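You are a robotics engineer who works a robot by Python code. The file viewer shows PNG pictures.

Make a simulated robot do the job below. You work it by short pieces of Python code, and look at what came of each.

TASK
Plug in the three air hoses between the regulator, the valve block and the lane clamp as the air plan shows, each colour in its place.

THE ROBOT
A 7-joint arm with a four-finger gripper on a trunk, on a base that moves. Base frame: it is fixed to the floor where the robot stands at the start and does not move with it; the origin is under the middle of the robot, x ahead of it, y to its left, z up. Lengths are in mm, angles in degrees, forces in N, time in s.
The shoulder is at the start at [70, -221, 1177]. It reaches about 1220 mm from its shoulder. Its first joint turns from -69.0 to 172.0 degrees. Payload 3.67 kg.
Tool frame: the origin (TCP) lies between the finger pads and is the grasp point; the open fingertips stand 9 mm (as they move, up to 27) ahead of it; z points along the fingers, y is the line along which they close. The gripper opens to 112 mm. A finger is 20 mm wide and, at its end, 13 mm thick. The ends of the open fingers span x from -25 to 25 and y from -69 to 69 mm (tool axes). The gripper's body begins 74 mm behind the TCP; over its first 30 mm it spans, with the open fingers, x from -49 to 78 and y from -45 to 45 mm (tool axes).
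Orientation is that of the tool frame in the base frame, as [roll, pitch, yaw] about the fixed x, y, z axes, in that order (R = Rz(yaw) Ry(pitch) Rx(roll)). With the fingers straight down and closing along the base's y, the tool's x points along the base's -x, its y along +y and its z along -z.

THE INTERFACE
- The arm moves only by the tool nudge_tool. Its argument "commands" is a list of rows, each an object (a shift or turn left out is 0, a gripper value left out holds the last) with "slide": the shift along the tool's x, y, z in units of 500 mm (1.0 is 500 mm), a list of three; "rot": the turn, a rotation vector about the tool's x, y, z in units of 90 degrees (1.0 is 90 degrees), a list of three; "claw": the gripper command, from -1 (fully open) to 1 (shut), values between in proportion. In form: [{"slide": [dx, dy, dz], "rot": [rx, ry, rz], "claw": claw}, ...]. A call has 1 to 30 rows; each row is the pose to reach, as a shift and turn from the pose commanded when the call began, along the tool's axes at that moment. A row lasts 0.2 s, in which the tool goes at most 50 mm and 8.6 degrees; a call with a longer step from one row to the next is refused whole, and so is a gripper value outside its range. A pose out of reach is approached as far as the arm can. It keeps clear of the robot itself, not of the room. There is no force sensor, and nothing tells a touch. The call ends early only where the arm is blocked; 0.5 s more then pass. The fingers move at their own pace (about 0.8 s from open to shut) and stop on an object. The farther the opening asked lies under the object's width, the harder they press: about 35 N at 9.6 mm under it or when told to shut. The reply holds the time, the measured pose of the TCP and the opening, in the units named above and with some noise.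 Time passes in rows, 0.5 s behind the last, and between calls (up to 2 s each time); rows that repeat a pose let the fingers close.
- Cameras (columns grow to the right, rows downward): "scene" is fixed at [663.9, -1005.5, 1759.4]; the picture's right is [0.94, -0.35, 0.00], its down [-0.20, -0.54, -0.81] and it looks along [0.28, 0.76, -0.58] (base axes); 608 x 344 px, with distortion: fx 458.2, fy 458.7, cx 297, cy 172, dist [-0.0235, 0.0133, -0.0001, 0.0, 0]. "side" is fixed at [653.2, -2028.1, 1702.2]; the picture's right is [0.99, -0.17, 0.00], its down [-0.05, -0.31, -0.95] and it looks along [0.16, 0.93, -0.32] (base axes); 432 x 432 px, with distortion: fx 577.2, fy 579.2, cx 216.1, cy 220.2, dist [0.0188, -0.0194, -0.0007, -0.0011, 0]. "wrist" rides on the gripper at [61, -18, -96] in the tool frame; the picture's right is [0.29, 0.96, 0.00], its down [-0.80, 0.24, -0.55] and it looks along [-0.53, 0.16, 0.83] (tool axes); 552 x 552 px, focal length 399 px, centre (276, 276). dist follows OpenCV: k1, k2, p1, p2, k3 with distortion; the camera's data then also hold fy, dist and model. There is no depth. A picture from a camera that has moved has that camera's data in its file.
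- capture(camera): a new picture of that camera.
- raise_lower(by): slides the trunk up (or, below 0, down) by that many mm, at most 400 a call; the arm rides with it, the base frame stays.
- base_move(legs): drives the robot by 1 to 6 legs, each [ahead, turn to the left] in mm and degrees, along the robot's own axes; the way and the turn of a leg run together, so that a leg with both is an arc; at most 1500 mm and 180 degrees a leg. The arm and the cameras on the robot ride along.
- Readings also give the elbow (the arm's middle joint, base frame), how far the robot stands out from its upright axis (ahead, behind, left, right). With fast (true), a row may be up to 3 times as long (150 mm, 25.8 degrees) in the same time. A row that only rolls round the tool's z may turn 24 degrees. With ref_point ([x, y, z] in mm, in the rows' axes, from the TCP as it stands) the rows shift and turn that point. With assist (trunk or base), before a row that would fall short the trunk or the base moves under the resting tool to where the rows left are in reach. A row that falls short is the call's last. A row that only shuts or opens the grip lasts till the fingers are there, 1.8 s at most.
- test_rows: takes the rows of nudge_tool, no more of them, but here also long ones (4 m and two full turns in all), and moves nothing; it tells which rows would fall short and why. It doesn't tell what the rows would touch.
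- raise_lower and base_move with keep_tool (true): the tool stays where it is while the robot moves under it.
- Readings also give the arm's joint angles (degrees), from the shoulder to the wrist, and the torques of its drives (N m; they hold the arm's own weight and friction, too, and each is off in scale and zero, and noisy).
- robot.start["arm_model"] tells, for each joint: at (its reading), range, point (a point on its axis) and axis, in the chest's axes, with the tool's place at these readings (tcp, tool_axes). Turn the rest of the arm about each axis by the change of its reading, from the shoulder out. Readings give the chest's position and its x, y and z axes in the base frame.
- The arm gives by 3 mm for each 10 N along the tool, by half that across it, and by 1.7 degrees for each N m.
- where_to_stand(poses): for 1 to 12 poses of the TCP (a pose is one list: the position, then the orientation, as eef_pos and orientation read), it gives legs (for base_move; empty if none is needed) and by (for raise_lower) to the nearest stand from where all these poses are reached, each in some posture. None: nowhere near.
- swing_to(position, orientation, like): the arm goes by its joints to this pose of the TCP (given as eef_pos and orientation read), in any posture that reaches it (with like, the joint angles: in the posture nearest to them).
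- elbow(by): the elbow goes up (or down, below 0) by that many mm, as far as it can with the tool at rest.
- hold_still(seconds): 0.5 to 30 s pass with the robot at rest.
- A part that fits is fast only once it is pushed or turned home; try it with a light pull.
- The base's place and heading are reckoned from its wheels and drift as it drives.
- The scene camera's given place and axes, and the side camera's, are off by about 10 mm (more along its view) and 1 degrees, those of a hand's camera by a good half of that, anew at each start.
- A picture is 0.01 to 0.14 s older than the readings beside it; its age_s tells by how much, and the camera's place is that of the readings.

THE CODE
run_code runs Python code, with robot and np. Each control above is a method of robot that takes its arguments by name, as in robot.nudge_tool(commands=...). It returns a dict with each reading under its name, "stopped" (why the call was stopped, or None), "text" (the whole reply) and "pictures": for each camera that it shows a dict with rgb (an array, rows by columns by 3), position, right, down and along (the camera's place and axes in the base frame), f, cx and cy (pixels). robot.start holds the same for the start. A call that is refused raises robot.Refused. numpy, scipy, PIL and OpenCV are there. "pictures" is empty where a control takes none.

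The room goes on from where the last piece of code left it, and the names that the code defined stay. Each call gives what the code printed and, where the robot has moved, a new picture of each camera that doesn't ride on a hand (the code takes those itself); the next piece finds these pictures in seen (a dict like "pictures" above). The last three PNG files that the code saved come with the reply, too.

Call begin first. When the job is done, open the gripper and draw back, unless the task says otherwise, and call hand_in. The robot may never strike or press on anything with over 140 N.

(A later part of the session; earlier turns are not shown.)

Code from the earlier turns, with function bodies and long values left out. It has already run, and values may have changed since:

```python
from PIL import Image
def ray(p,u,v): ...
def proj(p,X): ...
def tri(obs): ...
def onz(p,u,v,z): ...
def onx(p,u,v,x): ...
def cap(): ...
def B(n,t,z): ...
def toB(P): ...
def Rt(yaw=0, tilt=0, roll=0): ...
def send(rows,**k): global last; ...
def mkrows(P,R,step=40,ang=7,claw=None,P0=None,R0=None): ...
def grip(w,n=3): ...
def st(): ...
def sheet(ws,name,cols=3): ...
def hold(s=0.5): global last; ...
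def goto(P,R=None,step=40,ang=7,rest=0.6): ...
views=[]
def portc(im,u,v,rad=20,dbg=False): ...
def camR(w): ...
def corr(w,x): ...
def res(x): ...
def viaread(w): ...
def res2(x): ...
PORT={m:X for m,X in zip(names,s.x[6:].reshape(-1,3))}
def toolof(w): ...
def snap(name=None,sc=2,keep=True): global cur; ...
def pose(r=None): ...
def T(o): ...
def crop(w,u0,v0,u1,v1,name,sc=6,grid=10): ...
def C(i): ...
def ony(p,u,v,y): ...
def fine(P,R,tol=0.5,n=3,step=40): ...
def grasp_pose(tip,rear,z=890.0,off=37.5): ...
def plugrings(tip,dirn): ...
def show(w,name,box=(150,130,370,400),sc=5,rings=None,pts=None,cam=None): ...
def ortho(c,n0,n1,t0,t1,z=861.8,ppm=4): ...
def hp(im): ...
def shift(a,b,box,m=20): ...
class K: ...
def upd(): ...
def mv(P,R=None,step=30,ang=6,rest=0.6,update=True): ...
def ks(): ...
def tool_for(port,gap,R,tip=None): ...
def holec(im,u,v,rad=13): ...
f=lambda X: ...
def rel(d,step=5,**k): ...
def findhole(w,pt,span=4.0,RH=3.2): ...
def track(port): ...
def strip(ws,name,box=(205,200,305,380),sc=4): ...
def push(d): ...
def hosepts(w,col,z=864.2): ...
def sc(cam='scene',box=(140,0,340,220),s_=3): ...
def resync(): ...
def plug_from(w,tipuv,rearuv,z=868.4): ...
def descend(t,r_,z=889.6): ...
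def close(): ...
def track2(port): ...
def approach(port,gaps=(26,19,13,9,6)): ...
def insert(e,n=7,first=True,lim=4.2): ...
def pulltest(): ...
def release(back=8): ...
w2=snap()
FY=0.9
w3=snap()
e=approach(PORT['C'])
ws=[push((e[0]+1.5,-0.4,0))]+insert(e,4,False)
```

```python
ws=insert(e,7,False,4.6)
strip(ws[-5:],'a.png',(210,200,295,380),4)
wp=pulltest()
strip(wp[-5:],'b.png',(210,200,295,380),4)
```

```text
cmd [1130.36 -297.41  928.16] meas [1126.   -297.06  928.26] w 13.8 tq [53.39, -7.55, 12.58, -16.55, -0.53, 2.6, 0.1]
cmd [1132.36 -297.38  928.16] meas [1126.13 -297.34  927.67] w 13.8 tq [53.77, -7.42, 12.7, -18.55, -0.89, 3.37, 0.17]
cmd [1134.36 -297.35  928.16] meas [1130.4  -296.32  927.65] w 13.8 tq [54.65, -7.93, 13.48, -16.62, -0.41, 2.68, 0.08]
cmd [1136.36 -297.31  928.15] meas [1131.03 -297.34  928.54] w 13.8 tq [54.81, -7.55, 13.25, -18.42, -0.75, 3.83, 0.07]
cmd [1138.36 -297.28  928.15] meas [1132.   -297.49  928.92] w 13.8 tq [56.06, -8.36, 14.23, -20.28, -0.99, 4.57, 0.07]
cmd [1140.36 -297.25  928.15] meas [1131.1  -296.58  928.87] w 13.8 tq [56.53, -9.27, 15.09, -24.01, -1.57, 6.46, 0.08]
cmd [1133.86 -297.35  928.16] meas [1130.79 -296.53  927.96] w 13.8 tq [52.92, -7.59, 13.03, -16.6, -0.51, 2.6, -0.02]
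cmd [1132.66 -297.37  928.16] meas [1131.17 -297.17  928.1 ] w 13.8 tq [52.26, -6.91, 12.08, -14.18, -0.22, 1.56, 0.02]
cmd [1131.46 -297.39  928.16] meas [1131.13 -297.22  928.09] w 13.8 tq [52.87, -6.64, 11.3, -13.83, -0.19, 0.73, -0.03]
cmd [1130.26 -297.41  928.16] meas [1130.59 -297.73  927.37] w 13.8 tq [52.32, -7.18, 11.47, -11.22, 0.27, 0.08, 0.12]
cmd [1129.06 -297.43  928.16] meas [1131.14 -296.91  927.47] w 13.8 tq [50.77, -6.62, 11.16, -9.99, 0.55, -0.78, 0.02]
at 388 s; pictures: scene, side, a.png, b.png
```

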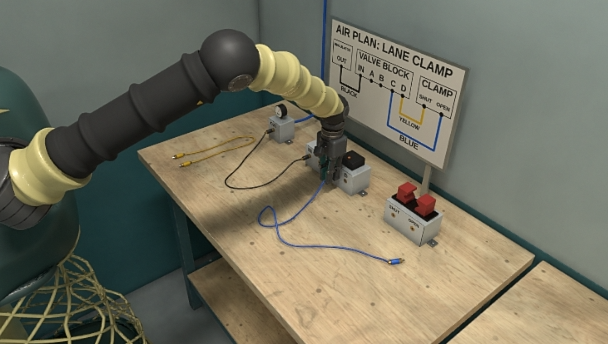

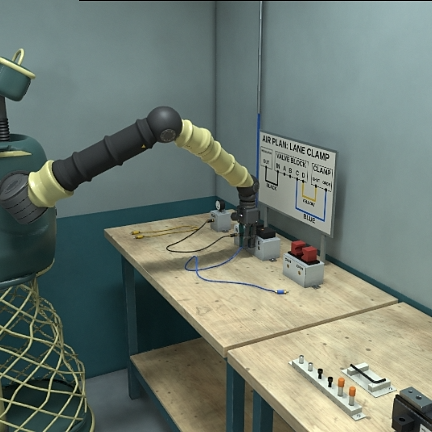

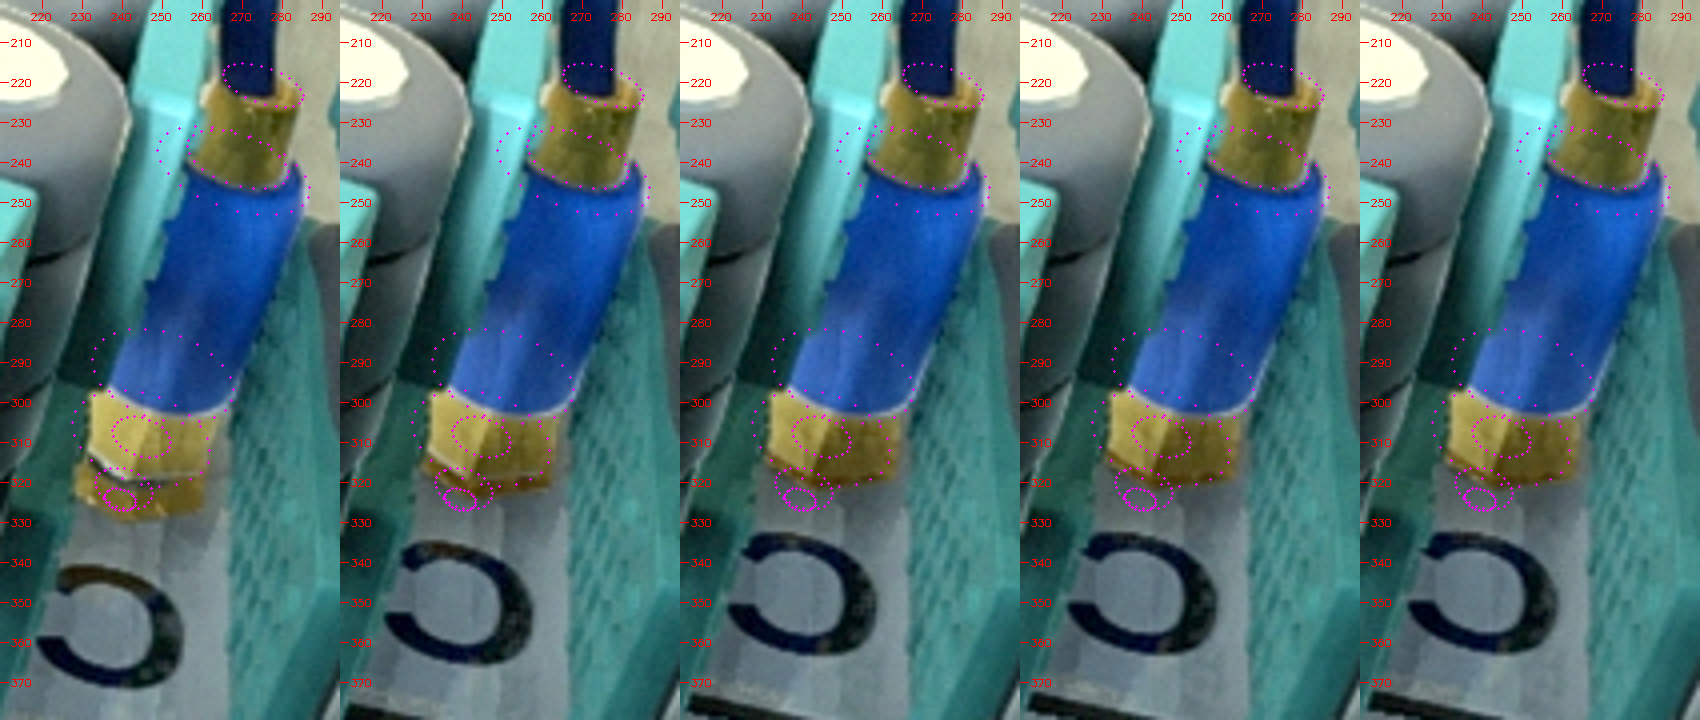

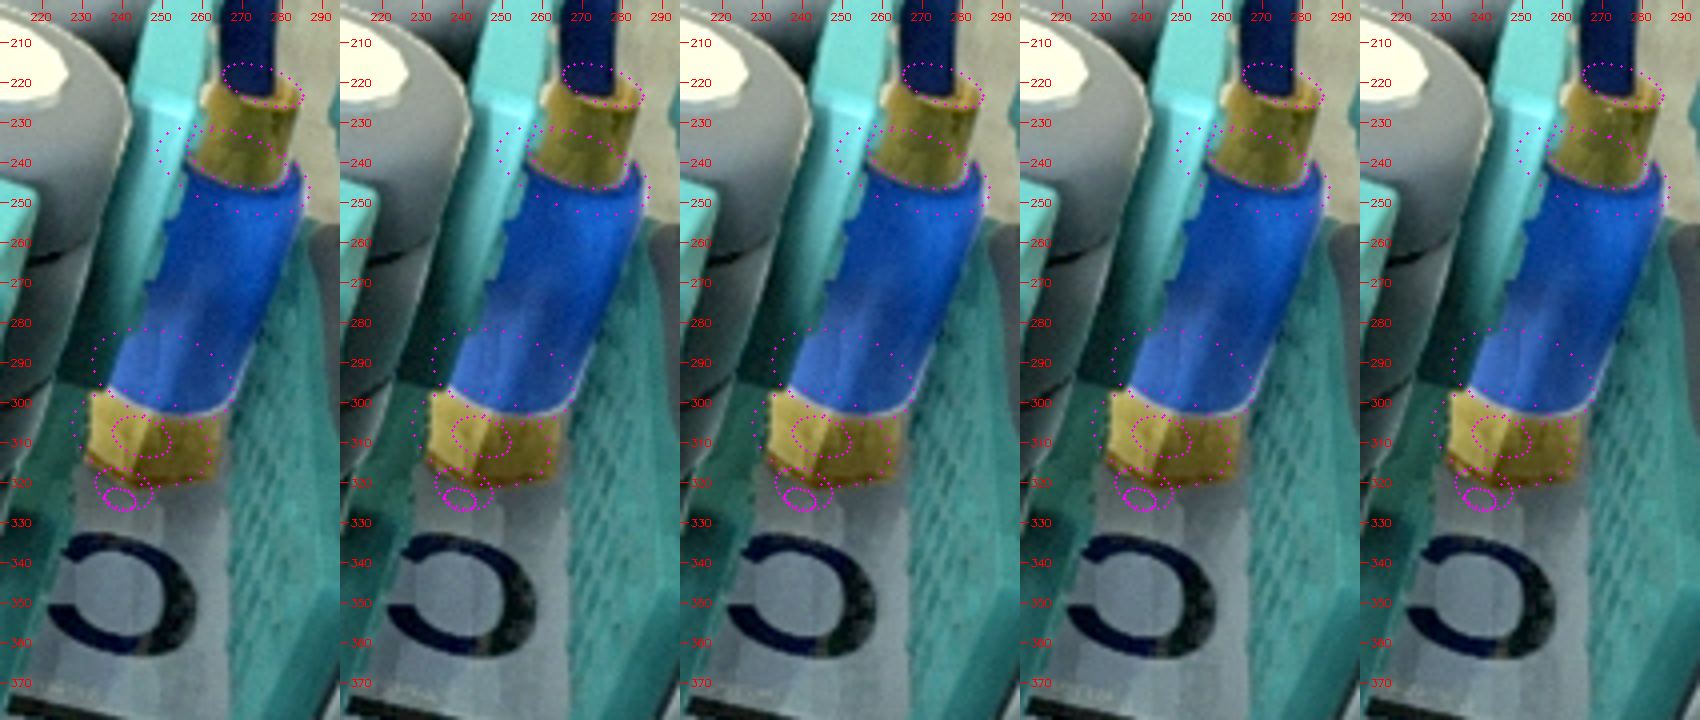

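```python
def release(back=8):
    push((-4.5,0,0)); push((2.6,0,0))
    grip(26,4); hold()
    mv(K.P+B(-back,0,14),step=8,update=False); mv(K.P+B(-10,0,50),step=15); resync()
release()
a_=toB(onz(seen['scene'],403,260.5,868)); b_=toB(onz(seen['scene'],389,262.5,868)); print(a_,b_)
mv(B(1040,-400,1000),Rt(0)); grip(50,4); hold()
mv(B(b_[0]+5,b_[1],940),Rt(-15)); ks(); w=snap('b.png')
show(w,'a.png',(170,100,370,320),5)
```

```text
cmd [1133.56 -297.36  928.16] meas [1130.39 -297.    927.46] w 13.8 tq [52.82, -6.67, 11.64, -13.5, -0.17, 1.23, 0.14]
cmd [1130.96 -297.4   928.16] meas [1129.17 -298.31  927.46] w 13.8 tq [51.53, -6.54, 11.39, -10.66, 0.44, 0.15, 0.06]
[1088.4  -632.23  868.  ] [1053.46 -615.29  868.  ]
K [1057.85 -615.53  939.61] yaw -15.0 pitch -0.1 inn [-0.8  -0.31 -0.51] [-0.15  0.15  0.01] w 49.8 tq [42.89, -21.56, 12.46, -11.07, 0.29, 0.41, 0.06]
at 402 s; pictures: scene, side, b.png, a.png
```

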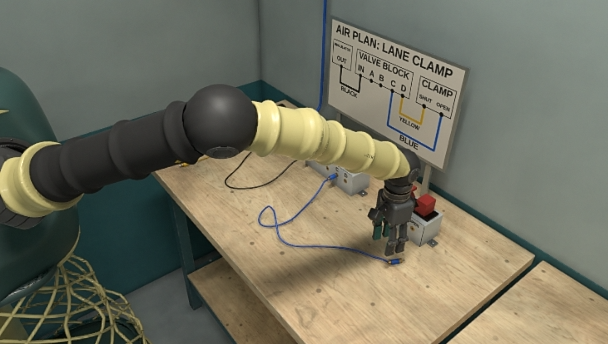

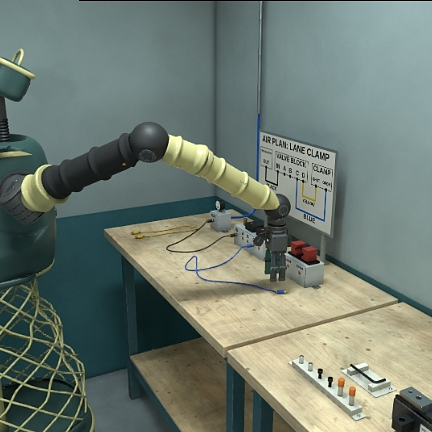

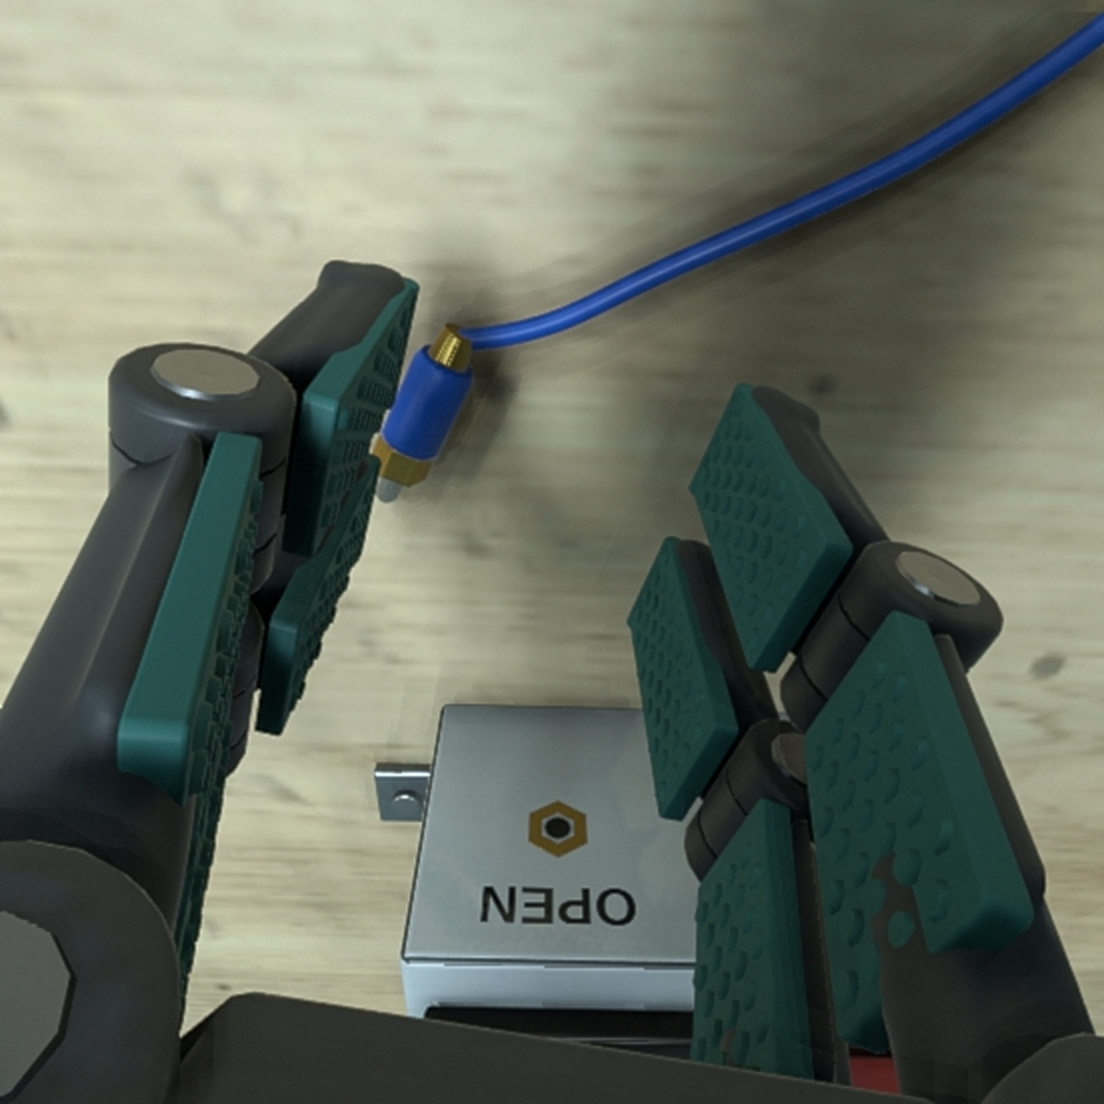

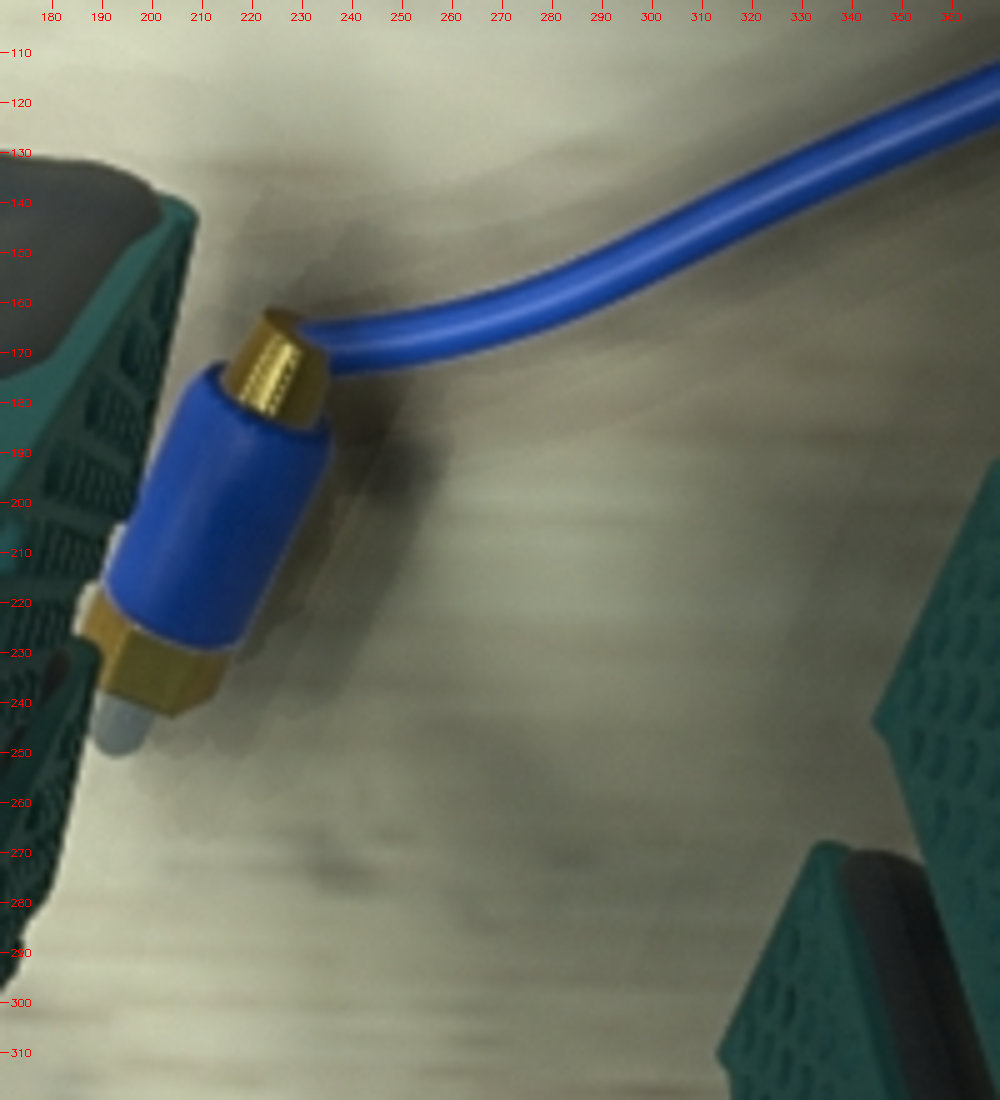

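```python
t,r_=plug_from(w,(193,248.5),(228.5,166.5))
Pg,Rg,yw=grasp_pose(t,r_,off=0)
for uv in [(235,169.5),(250,168),(265,165),(280,159),(300,149.5),(330,134),(365,117)]:
    X=onz(w['c'],*uv,865.5); print(Rg.T@(K.P+K.R@(w['R'].T@(X-w['P']))-Pg))
print(yw)
```

```text
len 44.4 [1091.09 -651.46  868.57] [1049.46 -633.1   868.53]
[43.89  3.11 24.37]
[47.34  8.62 24.37]
[51.36 13.82 24.38]
[56.49 18.4  24.38]
[63.75 24.09 24.39]
[74.7  32.09 24.4 ]
[86.54 41.23 24.41]
-23.79568498730721
at 402 s; pictures: none, as the robot has not moved
```

```python
grip(30,4); hold()
Pg,Rg,yw=grasp_pose(t,r_,z=889.8,off=13)
mv(Pg+[0,0,22],Rg,step=15); w0=snap(); mv(Pg+[0,0,4],Rg,step=10); mv(Pg,Rg,step=5); ks()
w1=close()
mv(K.P+[0,0,6],step=5)
R2=Rt(-62); rear=K.P+K.R@[32,0,0]+B(5,-18,0)
mv(rear-R2@[32,0,0],R2,step=8,ang=4)
mv(K.P-[0,0,5.5],step=5); ks()
grip(18,3); grip(30,3); hold(); mv(K.P+[0,0,25],step=10); rel((22,0,0),step=15); w=snap()
sheet([w0,w1,w],'b.png'); show(w,'a.png',(190,120,370,330),5)
```

```text
K [1079.16 -646.    889.95] yaw -23.8 pitch -0.1 inn [-0.12  0.78  0.54] [-0.02  0.24  0.07] w 30.1 tq [45.35, -18.19, 11.08, -12.04, 0.3, 0.46, 0.08]
w 13.8
K [1069.22 -680.51  891.46] yaw -62.1 pitch 0.1 inn [ 0.14 -0.06  0.31] [ 0.1  -0.07  0.01] w 13.8 tq [45.49, -18.92, 8.76, -13.26, 0.18, 0.45, 0.06]
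at 423 s; pictures: scene, side, b.png, a.png
```

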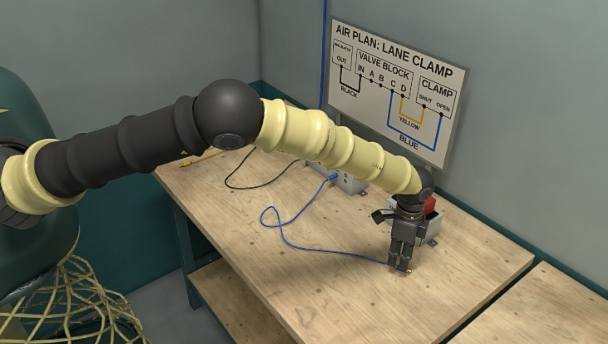

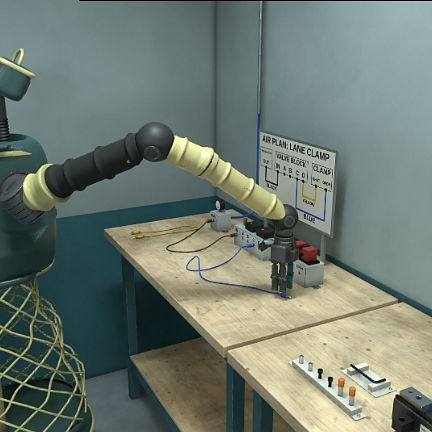

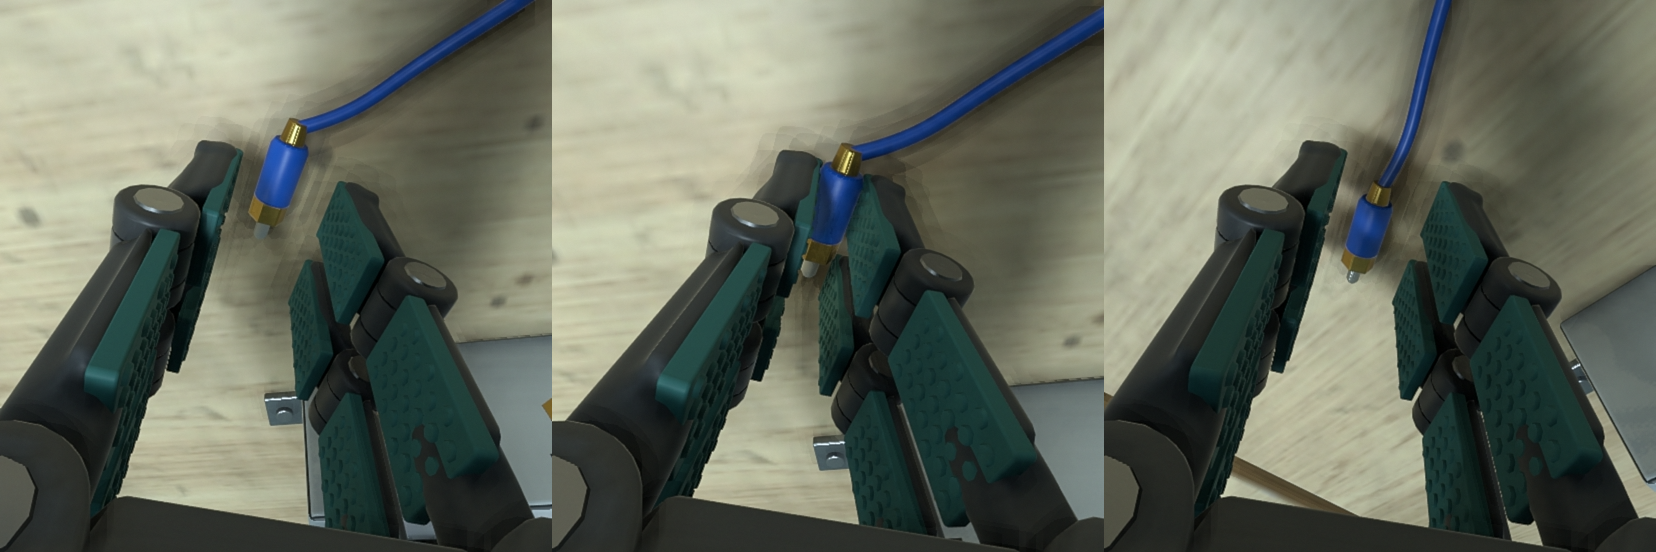

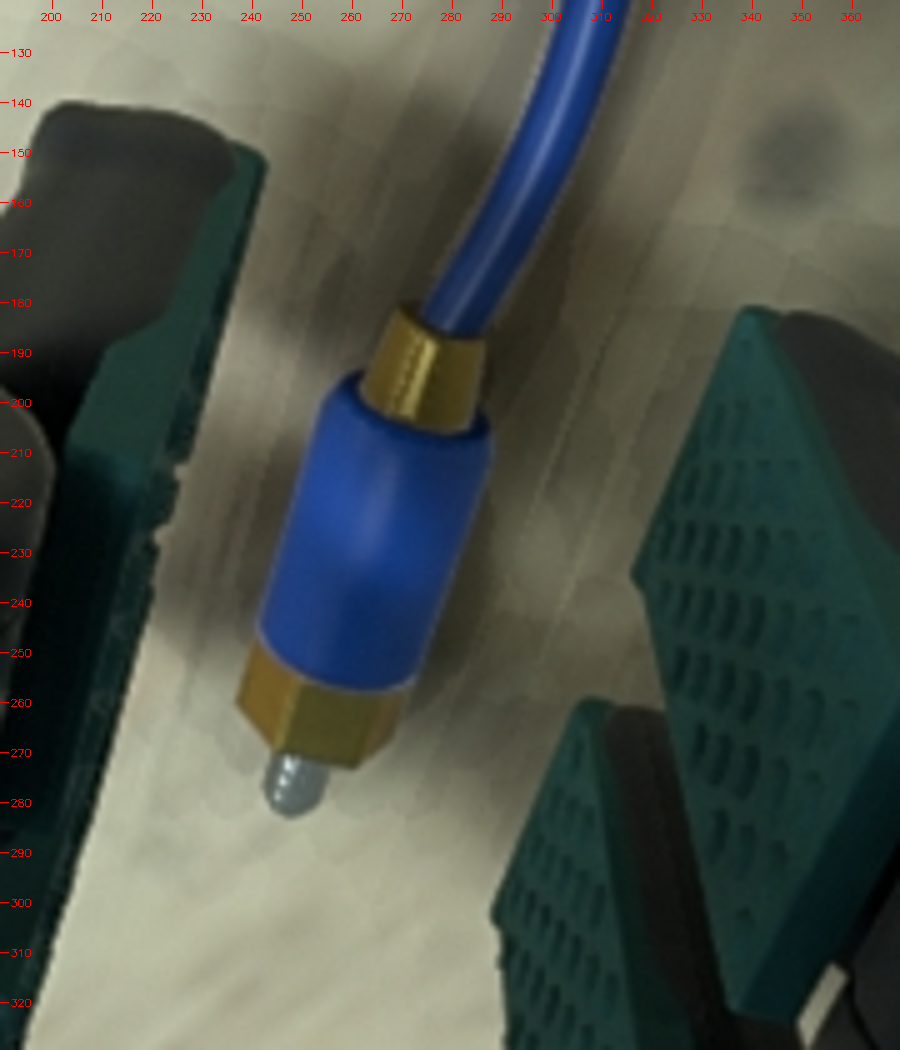

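```python
t,r_=plug_from(w,(248.5,280),(278.5,183.8))
w0=descend(t,r_,889.6)
TIP=np.array([-36.8,-0.1,K.P[2]-868.2]); print(TIP)
w1=close(); mv(K.P+[0,0,40],step=15)
mv(B(980,-660,940),Rt(-25),step=15)
mv(B(1000,-610,935),Rt(FY),step=15)
mv(tool_for(PORT['OPEN'],35,Rt(FY)),Rt(FY),step=15); ks(); w3=snap()
strip([w0,w1,w3],'a.png',(200,190,310,410),5)
```

```text
len 45.0 [1076.01 -691.83  868.54] [1054.02 -652.    868.43]
yaw -61.094609433493545
K [1057.93 -659.45  889.5 ] yaw -61.1 pitch 0.0 inn [-0.94 -0.04 -0.49] [ 0.04 -0.2  -0.11] w 29.5 tq [44.91, -19.06, 9.23, -12.59, 0.22, 0.43, 0.11]
[-36.8  -0.1  21.3]
w 13.6
K [1092.18 -608.46  928.57] yaw 1.0 pitch 0.1 inn [-1.05 -1.17  2.12] [-0.   -0.1  -0.21] w 14.0 tq [45.04, -19.11, 12.57, -11.71, 0.15, 0.46, 0.12]
at 440 s; pictures: scene, side, a.png
```

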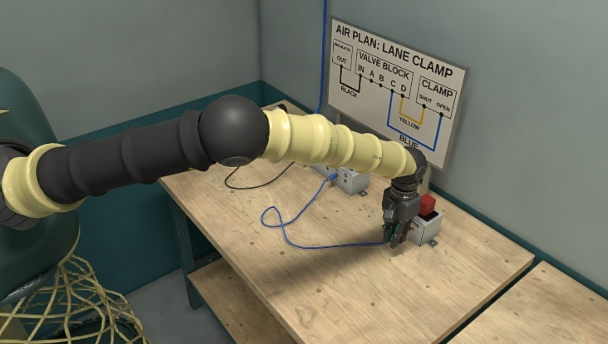

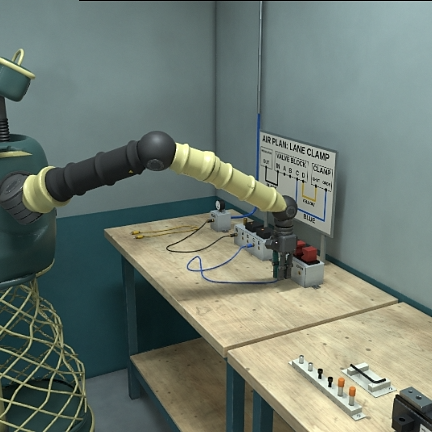

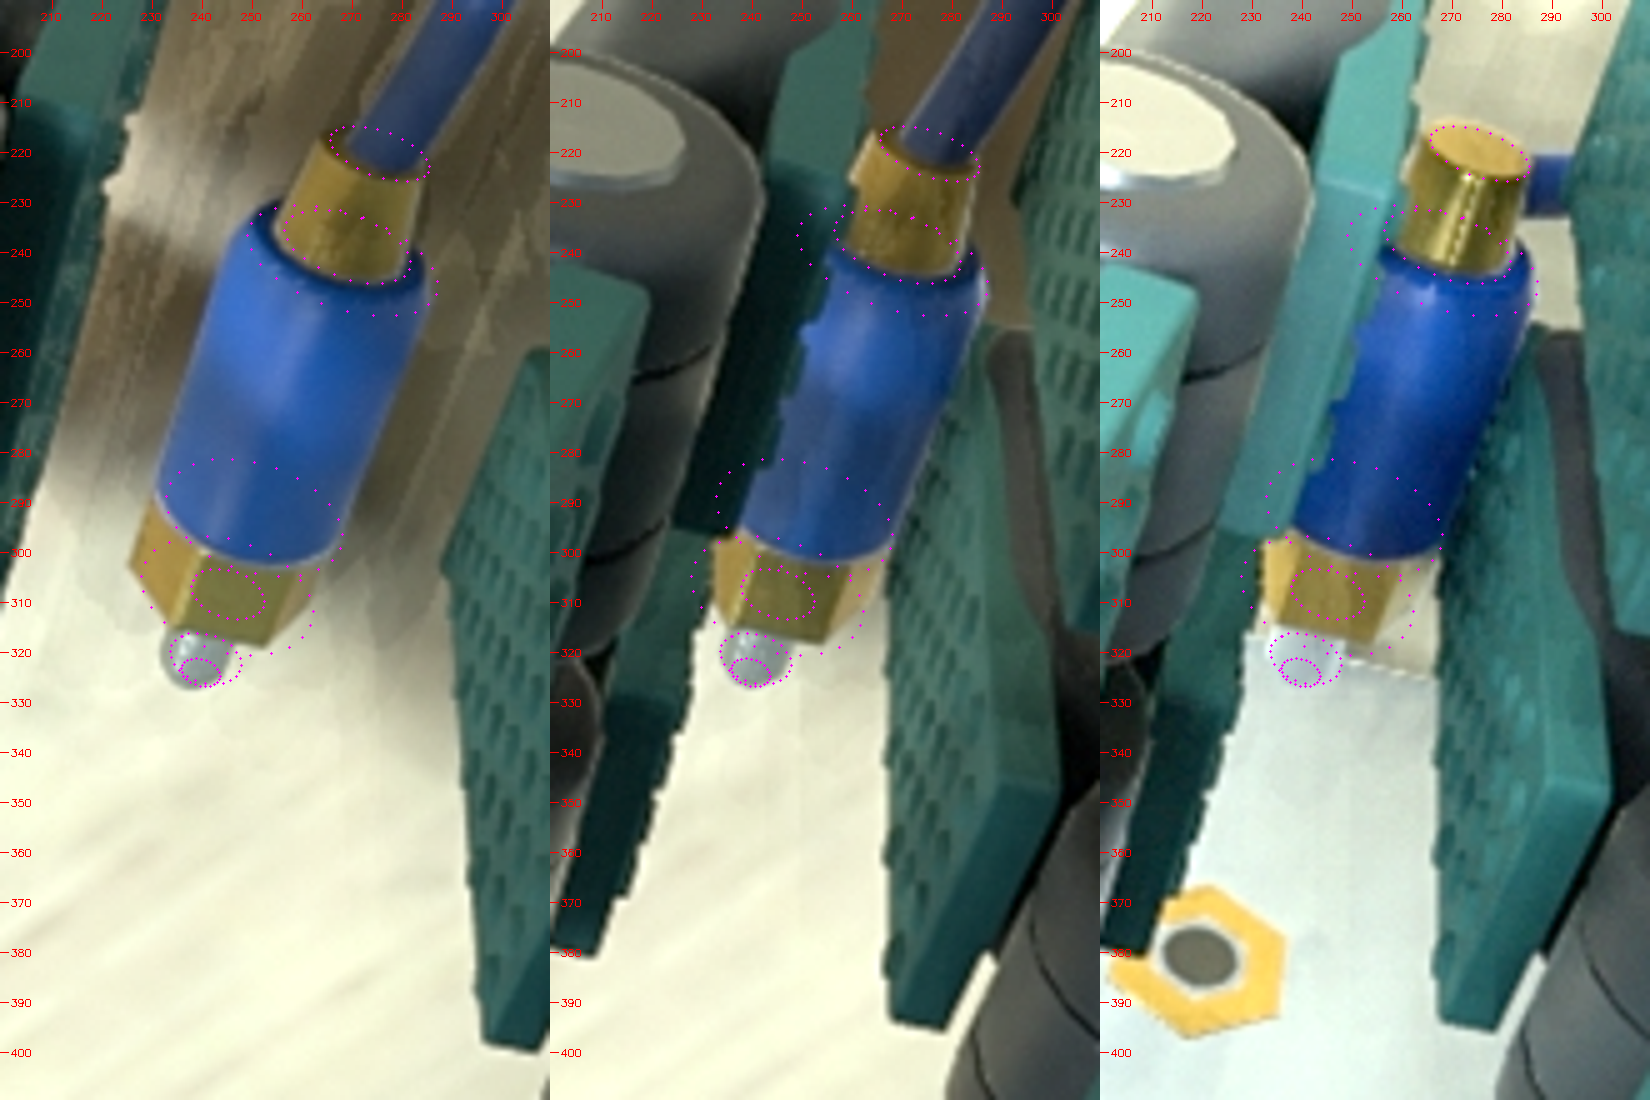

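```python
TIP=np.array([-36.6,-0.1,21.3])
e=approach(PORT['OPEN']); ks()
strip([views[-1]],'a.png',(190,200,320,420),5)
```

```text
K [-35.73   0.45   1.15] raw [-36.23   0.89   2.25] fused [-35.41   0.11   1.56] score 0.58 tq [-11.71, 0.15, 0.46]
K [-26.31   0.23  -0.35] raw [-26.3   -0.02  -0.8 ] fused [-25.74  -0.18   0.33] score 0.58 tq [-11.68, 0.16, 0.46]
K [-19.72   0.25  -0.28] raw [-20.13  -0.08   0.54] fused [-19.05   0.24   0.42] score 0.58 tq [-12.13, 0.2, 0.46]
K [-13.9    0.22  -0.96] raw [-14.61   0.74  -2.07] fused [-13.24   0.21  -0.31] score 0.60 tq [-12.01, 0.26, 0.44]
K [-9.67  0.08 -0.76] raw [-9.72  0.17 -0.95] fused [-8.77  0.09  0.08] score 0.60 tq [-11.93, 0.25, 0.45]
K [-6.79 -0.1  -1.06] raw [-6.34 -0.57 -2.05] fused [-6.18 -0.61 -0.42] score 0.60 tq [-12.13, 0.18, 0.51]
K [1121.07 -607.48  926.32] yaw 1.1 pitch 0.2 inn [ 0.54  0.51 -1.25] [-0.07 -0.03 -0.09] w 14.0 tq [47.66, -16.72, 11.9, -12.13, 0.18, 0.51, 0.05]
at 446 s; pictures: scene, side, a.png
```

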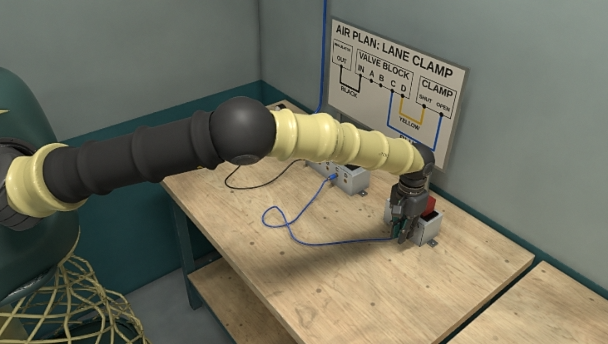

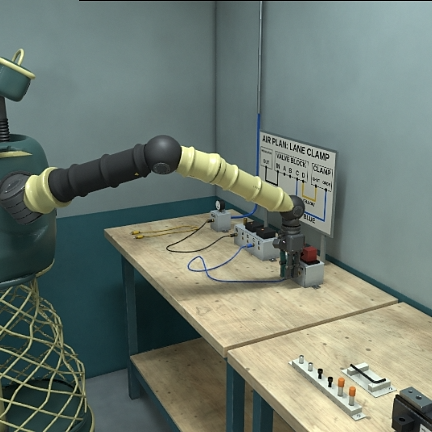

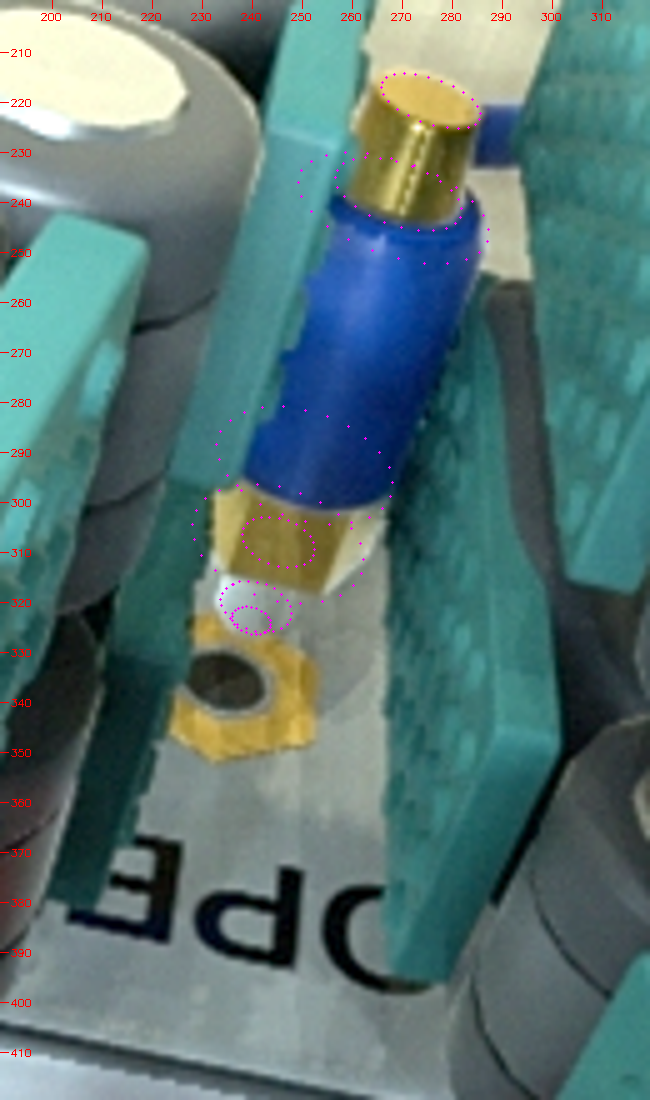

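```python
ws=[push((e[0]+1.5,-0.4,-0.6))]+insert(e,4,False)
strip(ws,'a.png',(210,200,295,380),4)
```

```text
cmd [1125.75 -607.79  926.93] meas [1126.19 -607.16  927.11] w 14.0 tq [47.41, -17.0, 12.08, -12.58, 0.31, 0.33, 0.0]
cmd [1127.75 -607.75  926.94] meas [1127.27 -608.09  926.78] w 14.0 tq [49.06, -17.13, 12.32, -13.4, 0.18, 1.05, 0.15]
cmd [1129.75 -607.71  926.94] meas [1129.49 -607.05  927.84] w 14.0 tq [48.4, -17.3, 12.95, -13.03, 0.4, 1.64, 0.0]
cmd [1131.75 -607.67  926.95] meas [1130.82 -607.06  927.69] w 14.0 tq [49.95, -18.75, 14.18, -14.03, 0.47, 2.26, 0.02]
cmd [1133.75 -607.63  926.95] meas [1131.81 -607.1   927.39] w 14.0 tq [51.27, -18.44, 14.66, -15.17, 0.45, 2.88, 0.04]
at 451 s; pictures: scene, side, a.png
```

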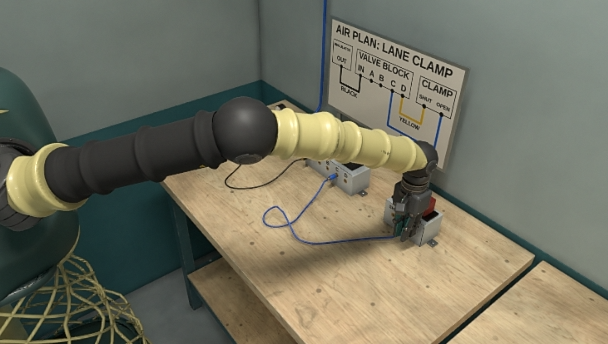

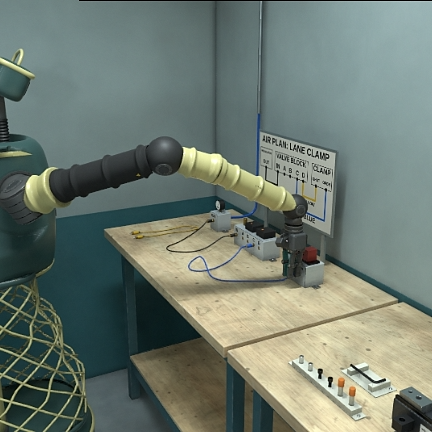

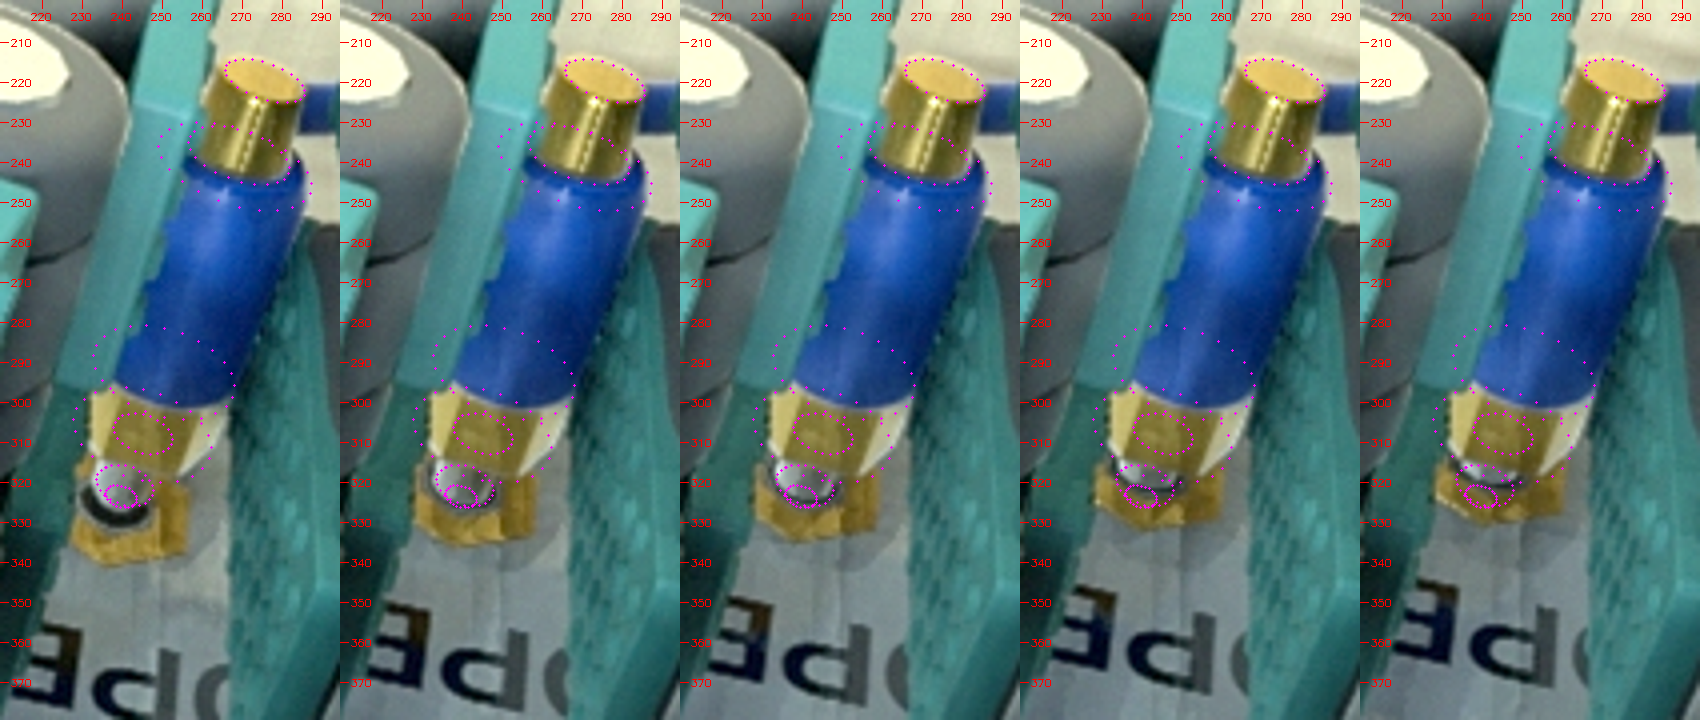

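```python
ws=insert(e,7,False,4.9)
strip(ws[-5:],'a.png',(210,200,295,380),4)
wp=pulltest()
strip(wp[-5:],'b.png',(210,200,295,380),4)
```

```text
cmd [1135.75 -607.59  926.96] meas [1131.6  -606.62  927.6 ] w 14.0 tq [50.1, -18.6, 14.39, -15.53, 0.26, 3.5, 0.11]
cmd [1137.75 -607.55  926.96] meas [1135.32 -607.9   926.99] w 13.4 tq [48.87, -18.12, 14.0, -14.64, 0.39, 2.73, 0.06]
cmd [1139.75 -607.52  926.97] meas [1136.72 -607.23  928.13] w 13.4 tq [49.83, -18.5, 14.47, -15.63, 0.27, 3.75, 0.01]
cmd [1141.75 -607.48  926.97] meas [1134.49 -607.55  927.57] w 13.4 tq [51.41, -19.95, 15.3, -17.03, 0.27, 4.68, 0.08]
cmd [1143.75 -607.44  926.98] meas [1134.99 -607.15  928.3 ] w 13.4 tq [53.03, -21.36, 17.07, -19.72, 0.15, 6.34, 0.1]
cmd [1137.25 -607.56  926.96] meas [1135.43 -607.4   928.27] w 13.4 tq [48.42, -16.68, 12.92, -13.8, 0.21, 2.0, 0.07]
cmd [1136.05 -607.59  926.96] meas [1135.2  -608.19  926.98] w 13.4 tq [48.11, -16.43, 11.96, -12.93, 0.28, 1.3, 0.03]
cmd [1134.85 -607.61  926.95] meas [1135.72 -607.23  927.07] w 13.4 tq [47.02, -14.39, 10.61, -11.27, 0.18, 0.13, 0.0]
cmd [1133.65 -607.63  926.95] meas [1135.89 -606.65  927.08] w 13.4 tq [45.66, -14.28, 10.7, -10.04, 0.46, -0.81, -0.01]
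at 461 s; pictures: scene, side, a.png, b.png
```

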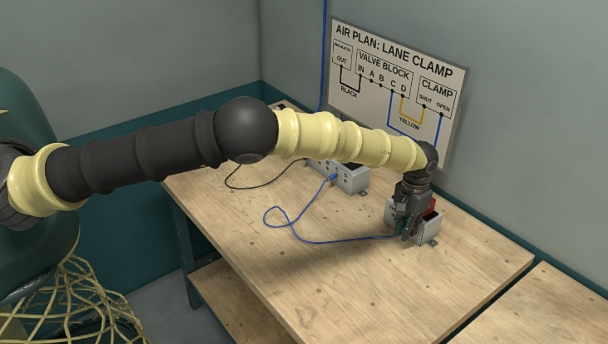

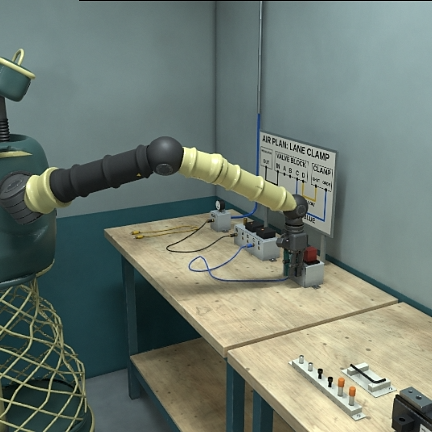

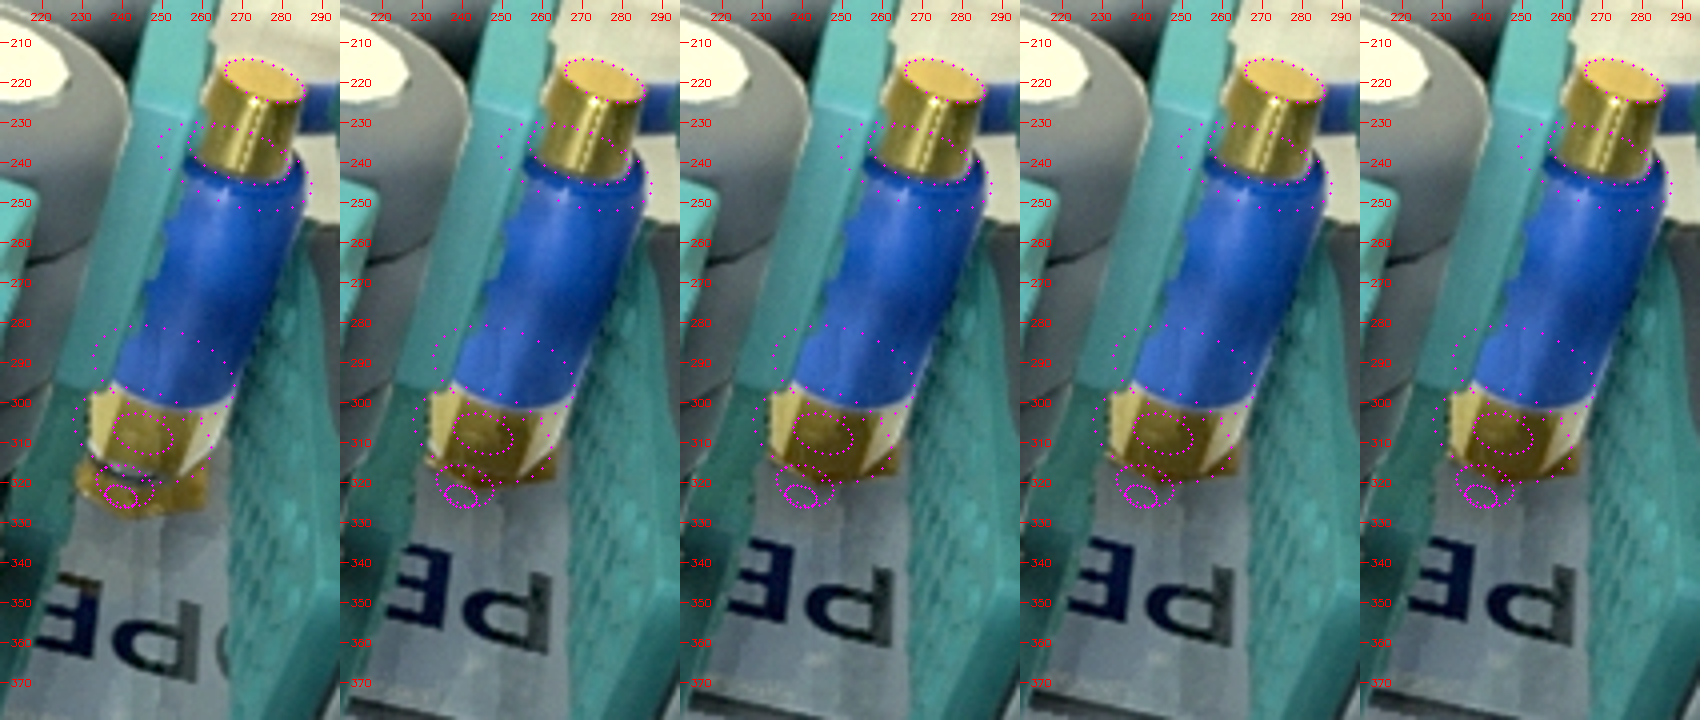

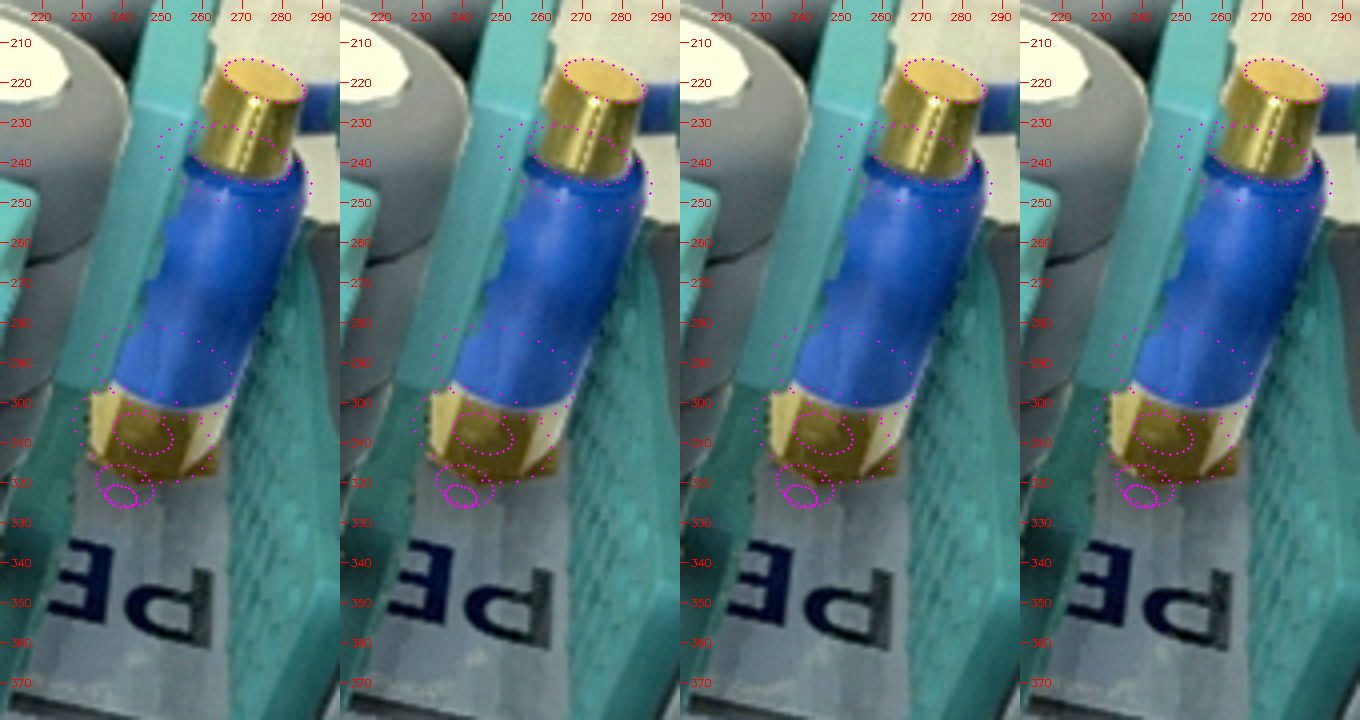

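```python
release()
mv(B(1040,-560,1000),Rt(0)); grip(112,5); hold(); w0=snap('a.png')
mv(B(930,-430,1120),Rt(0,-15)); w1=snap()
Image.fromarray(ortho(w1['c'],720,1200,-700,-150,z=864,ppm=2)).save('b.png')
```

```text
cmd [1138.15 -607.55  926.96] meas [1135.57 -607.08  927.59] w 13.4 tq [49.09, -16.7, 12.12, -13.25, 0.33, 1.68, 0.09]
cmd [1135.55 -607.6   926.96] meas [1135.72 -607.22  927.25] w 13.4 tq [47.13, -15.11, 11.74, -13.49, 0.04, 0.87, 0.01]
at 474 s; pictures: scene, side, a.png, b.png
```

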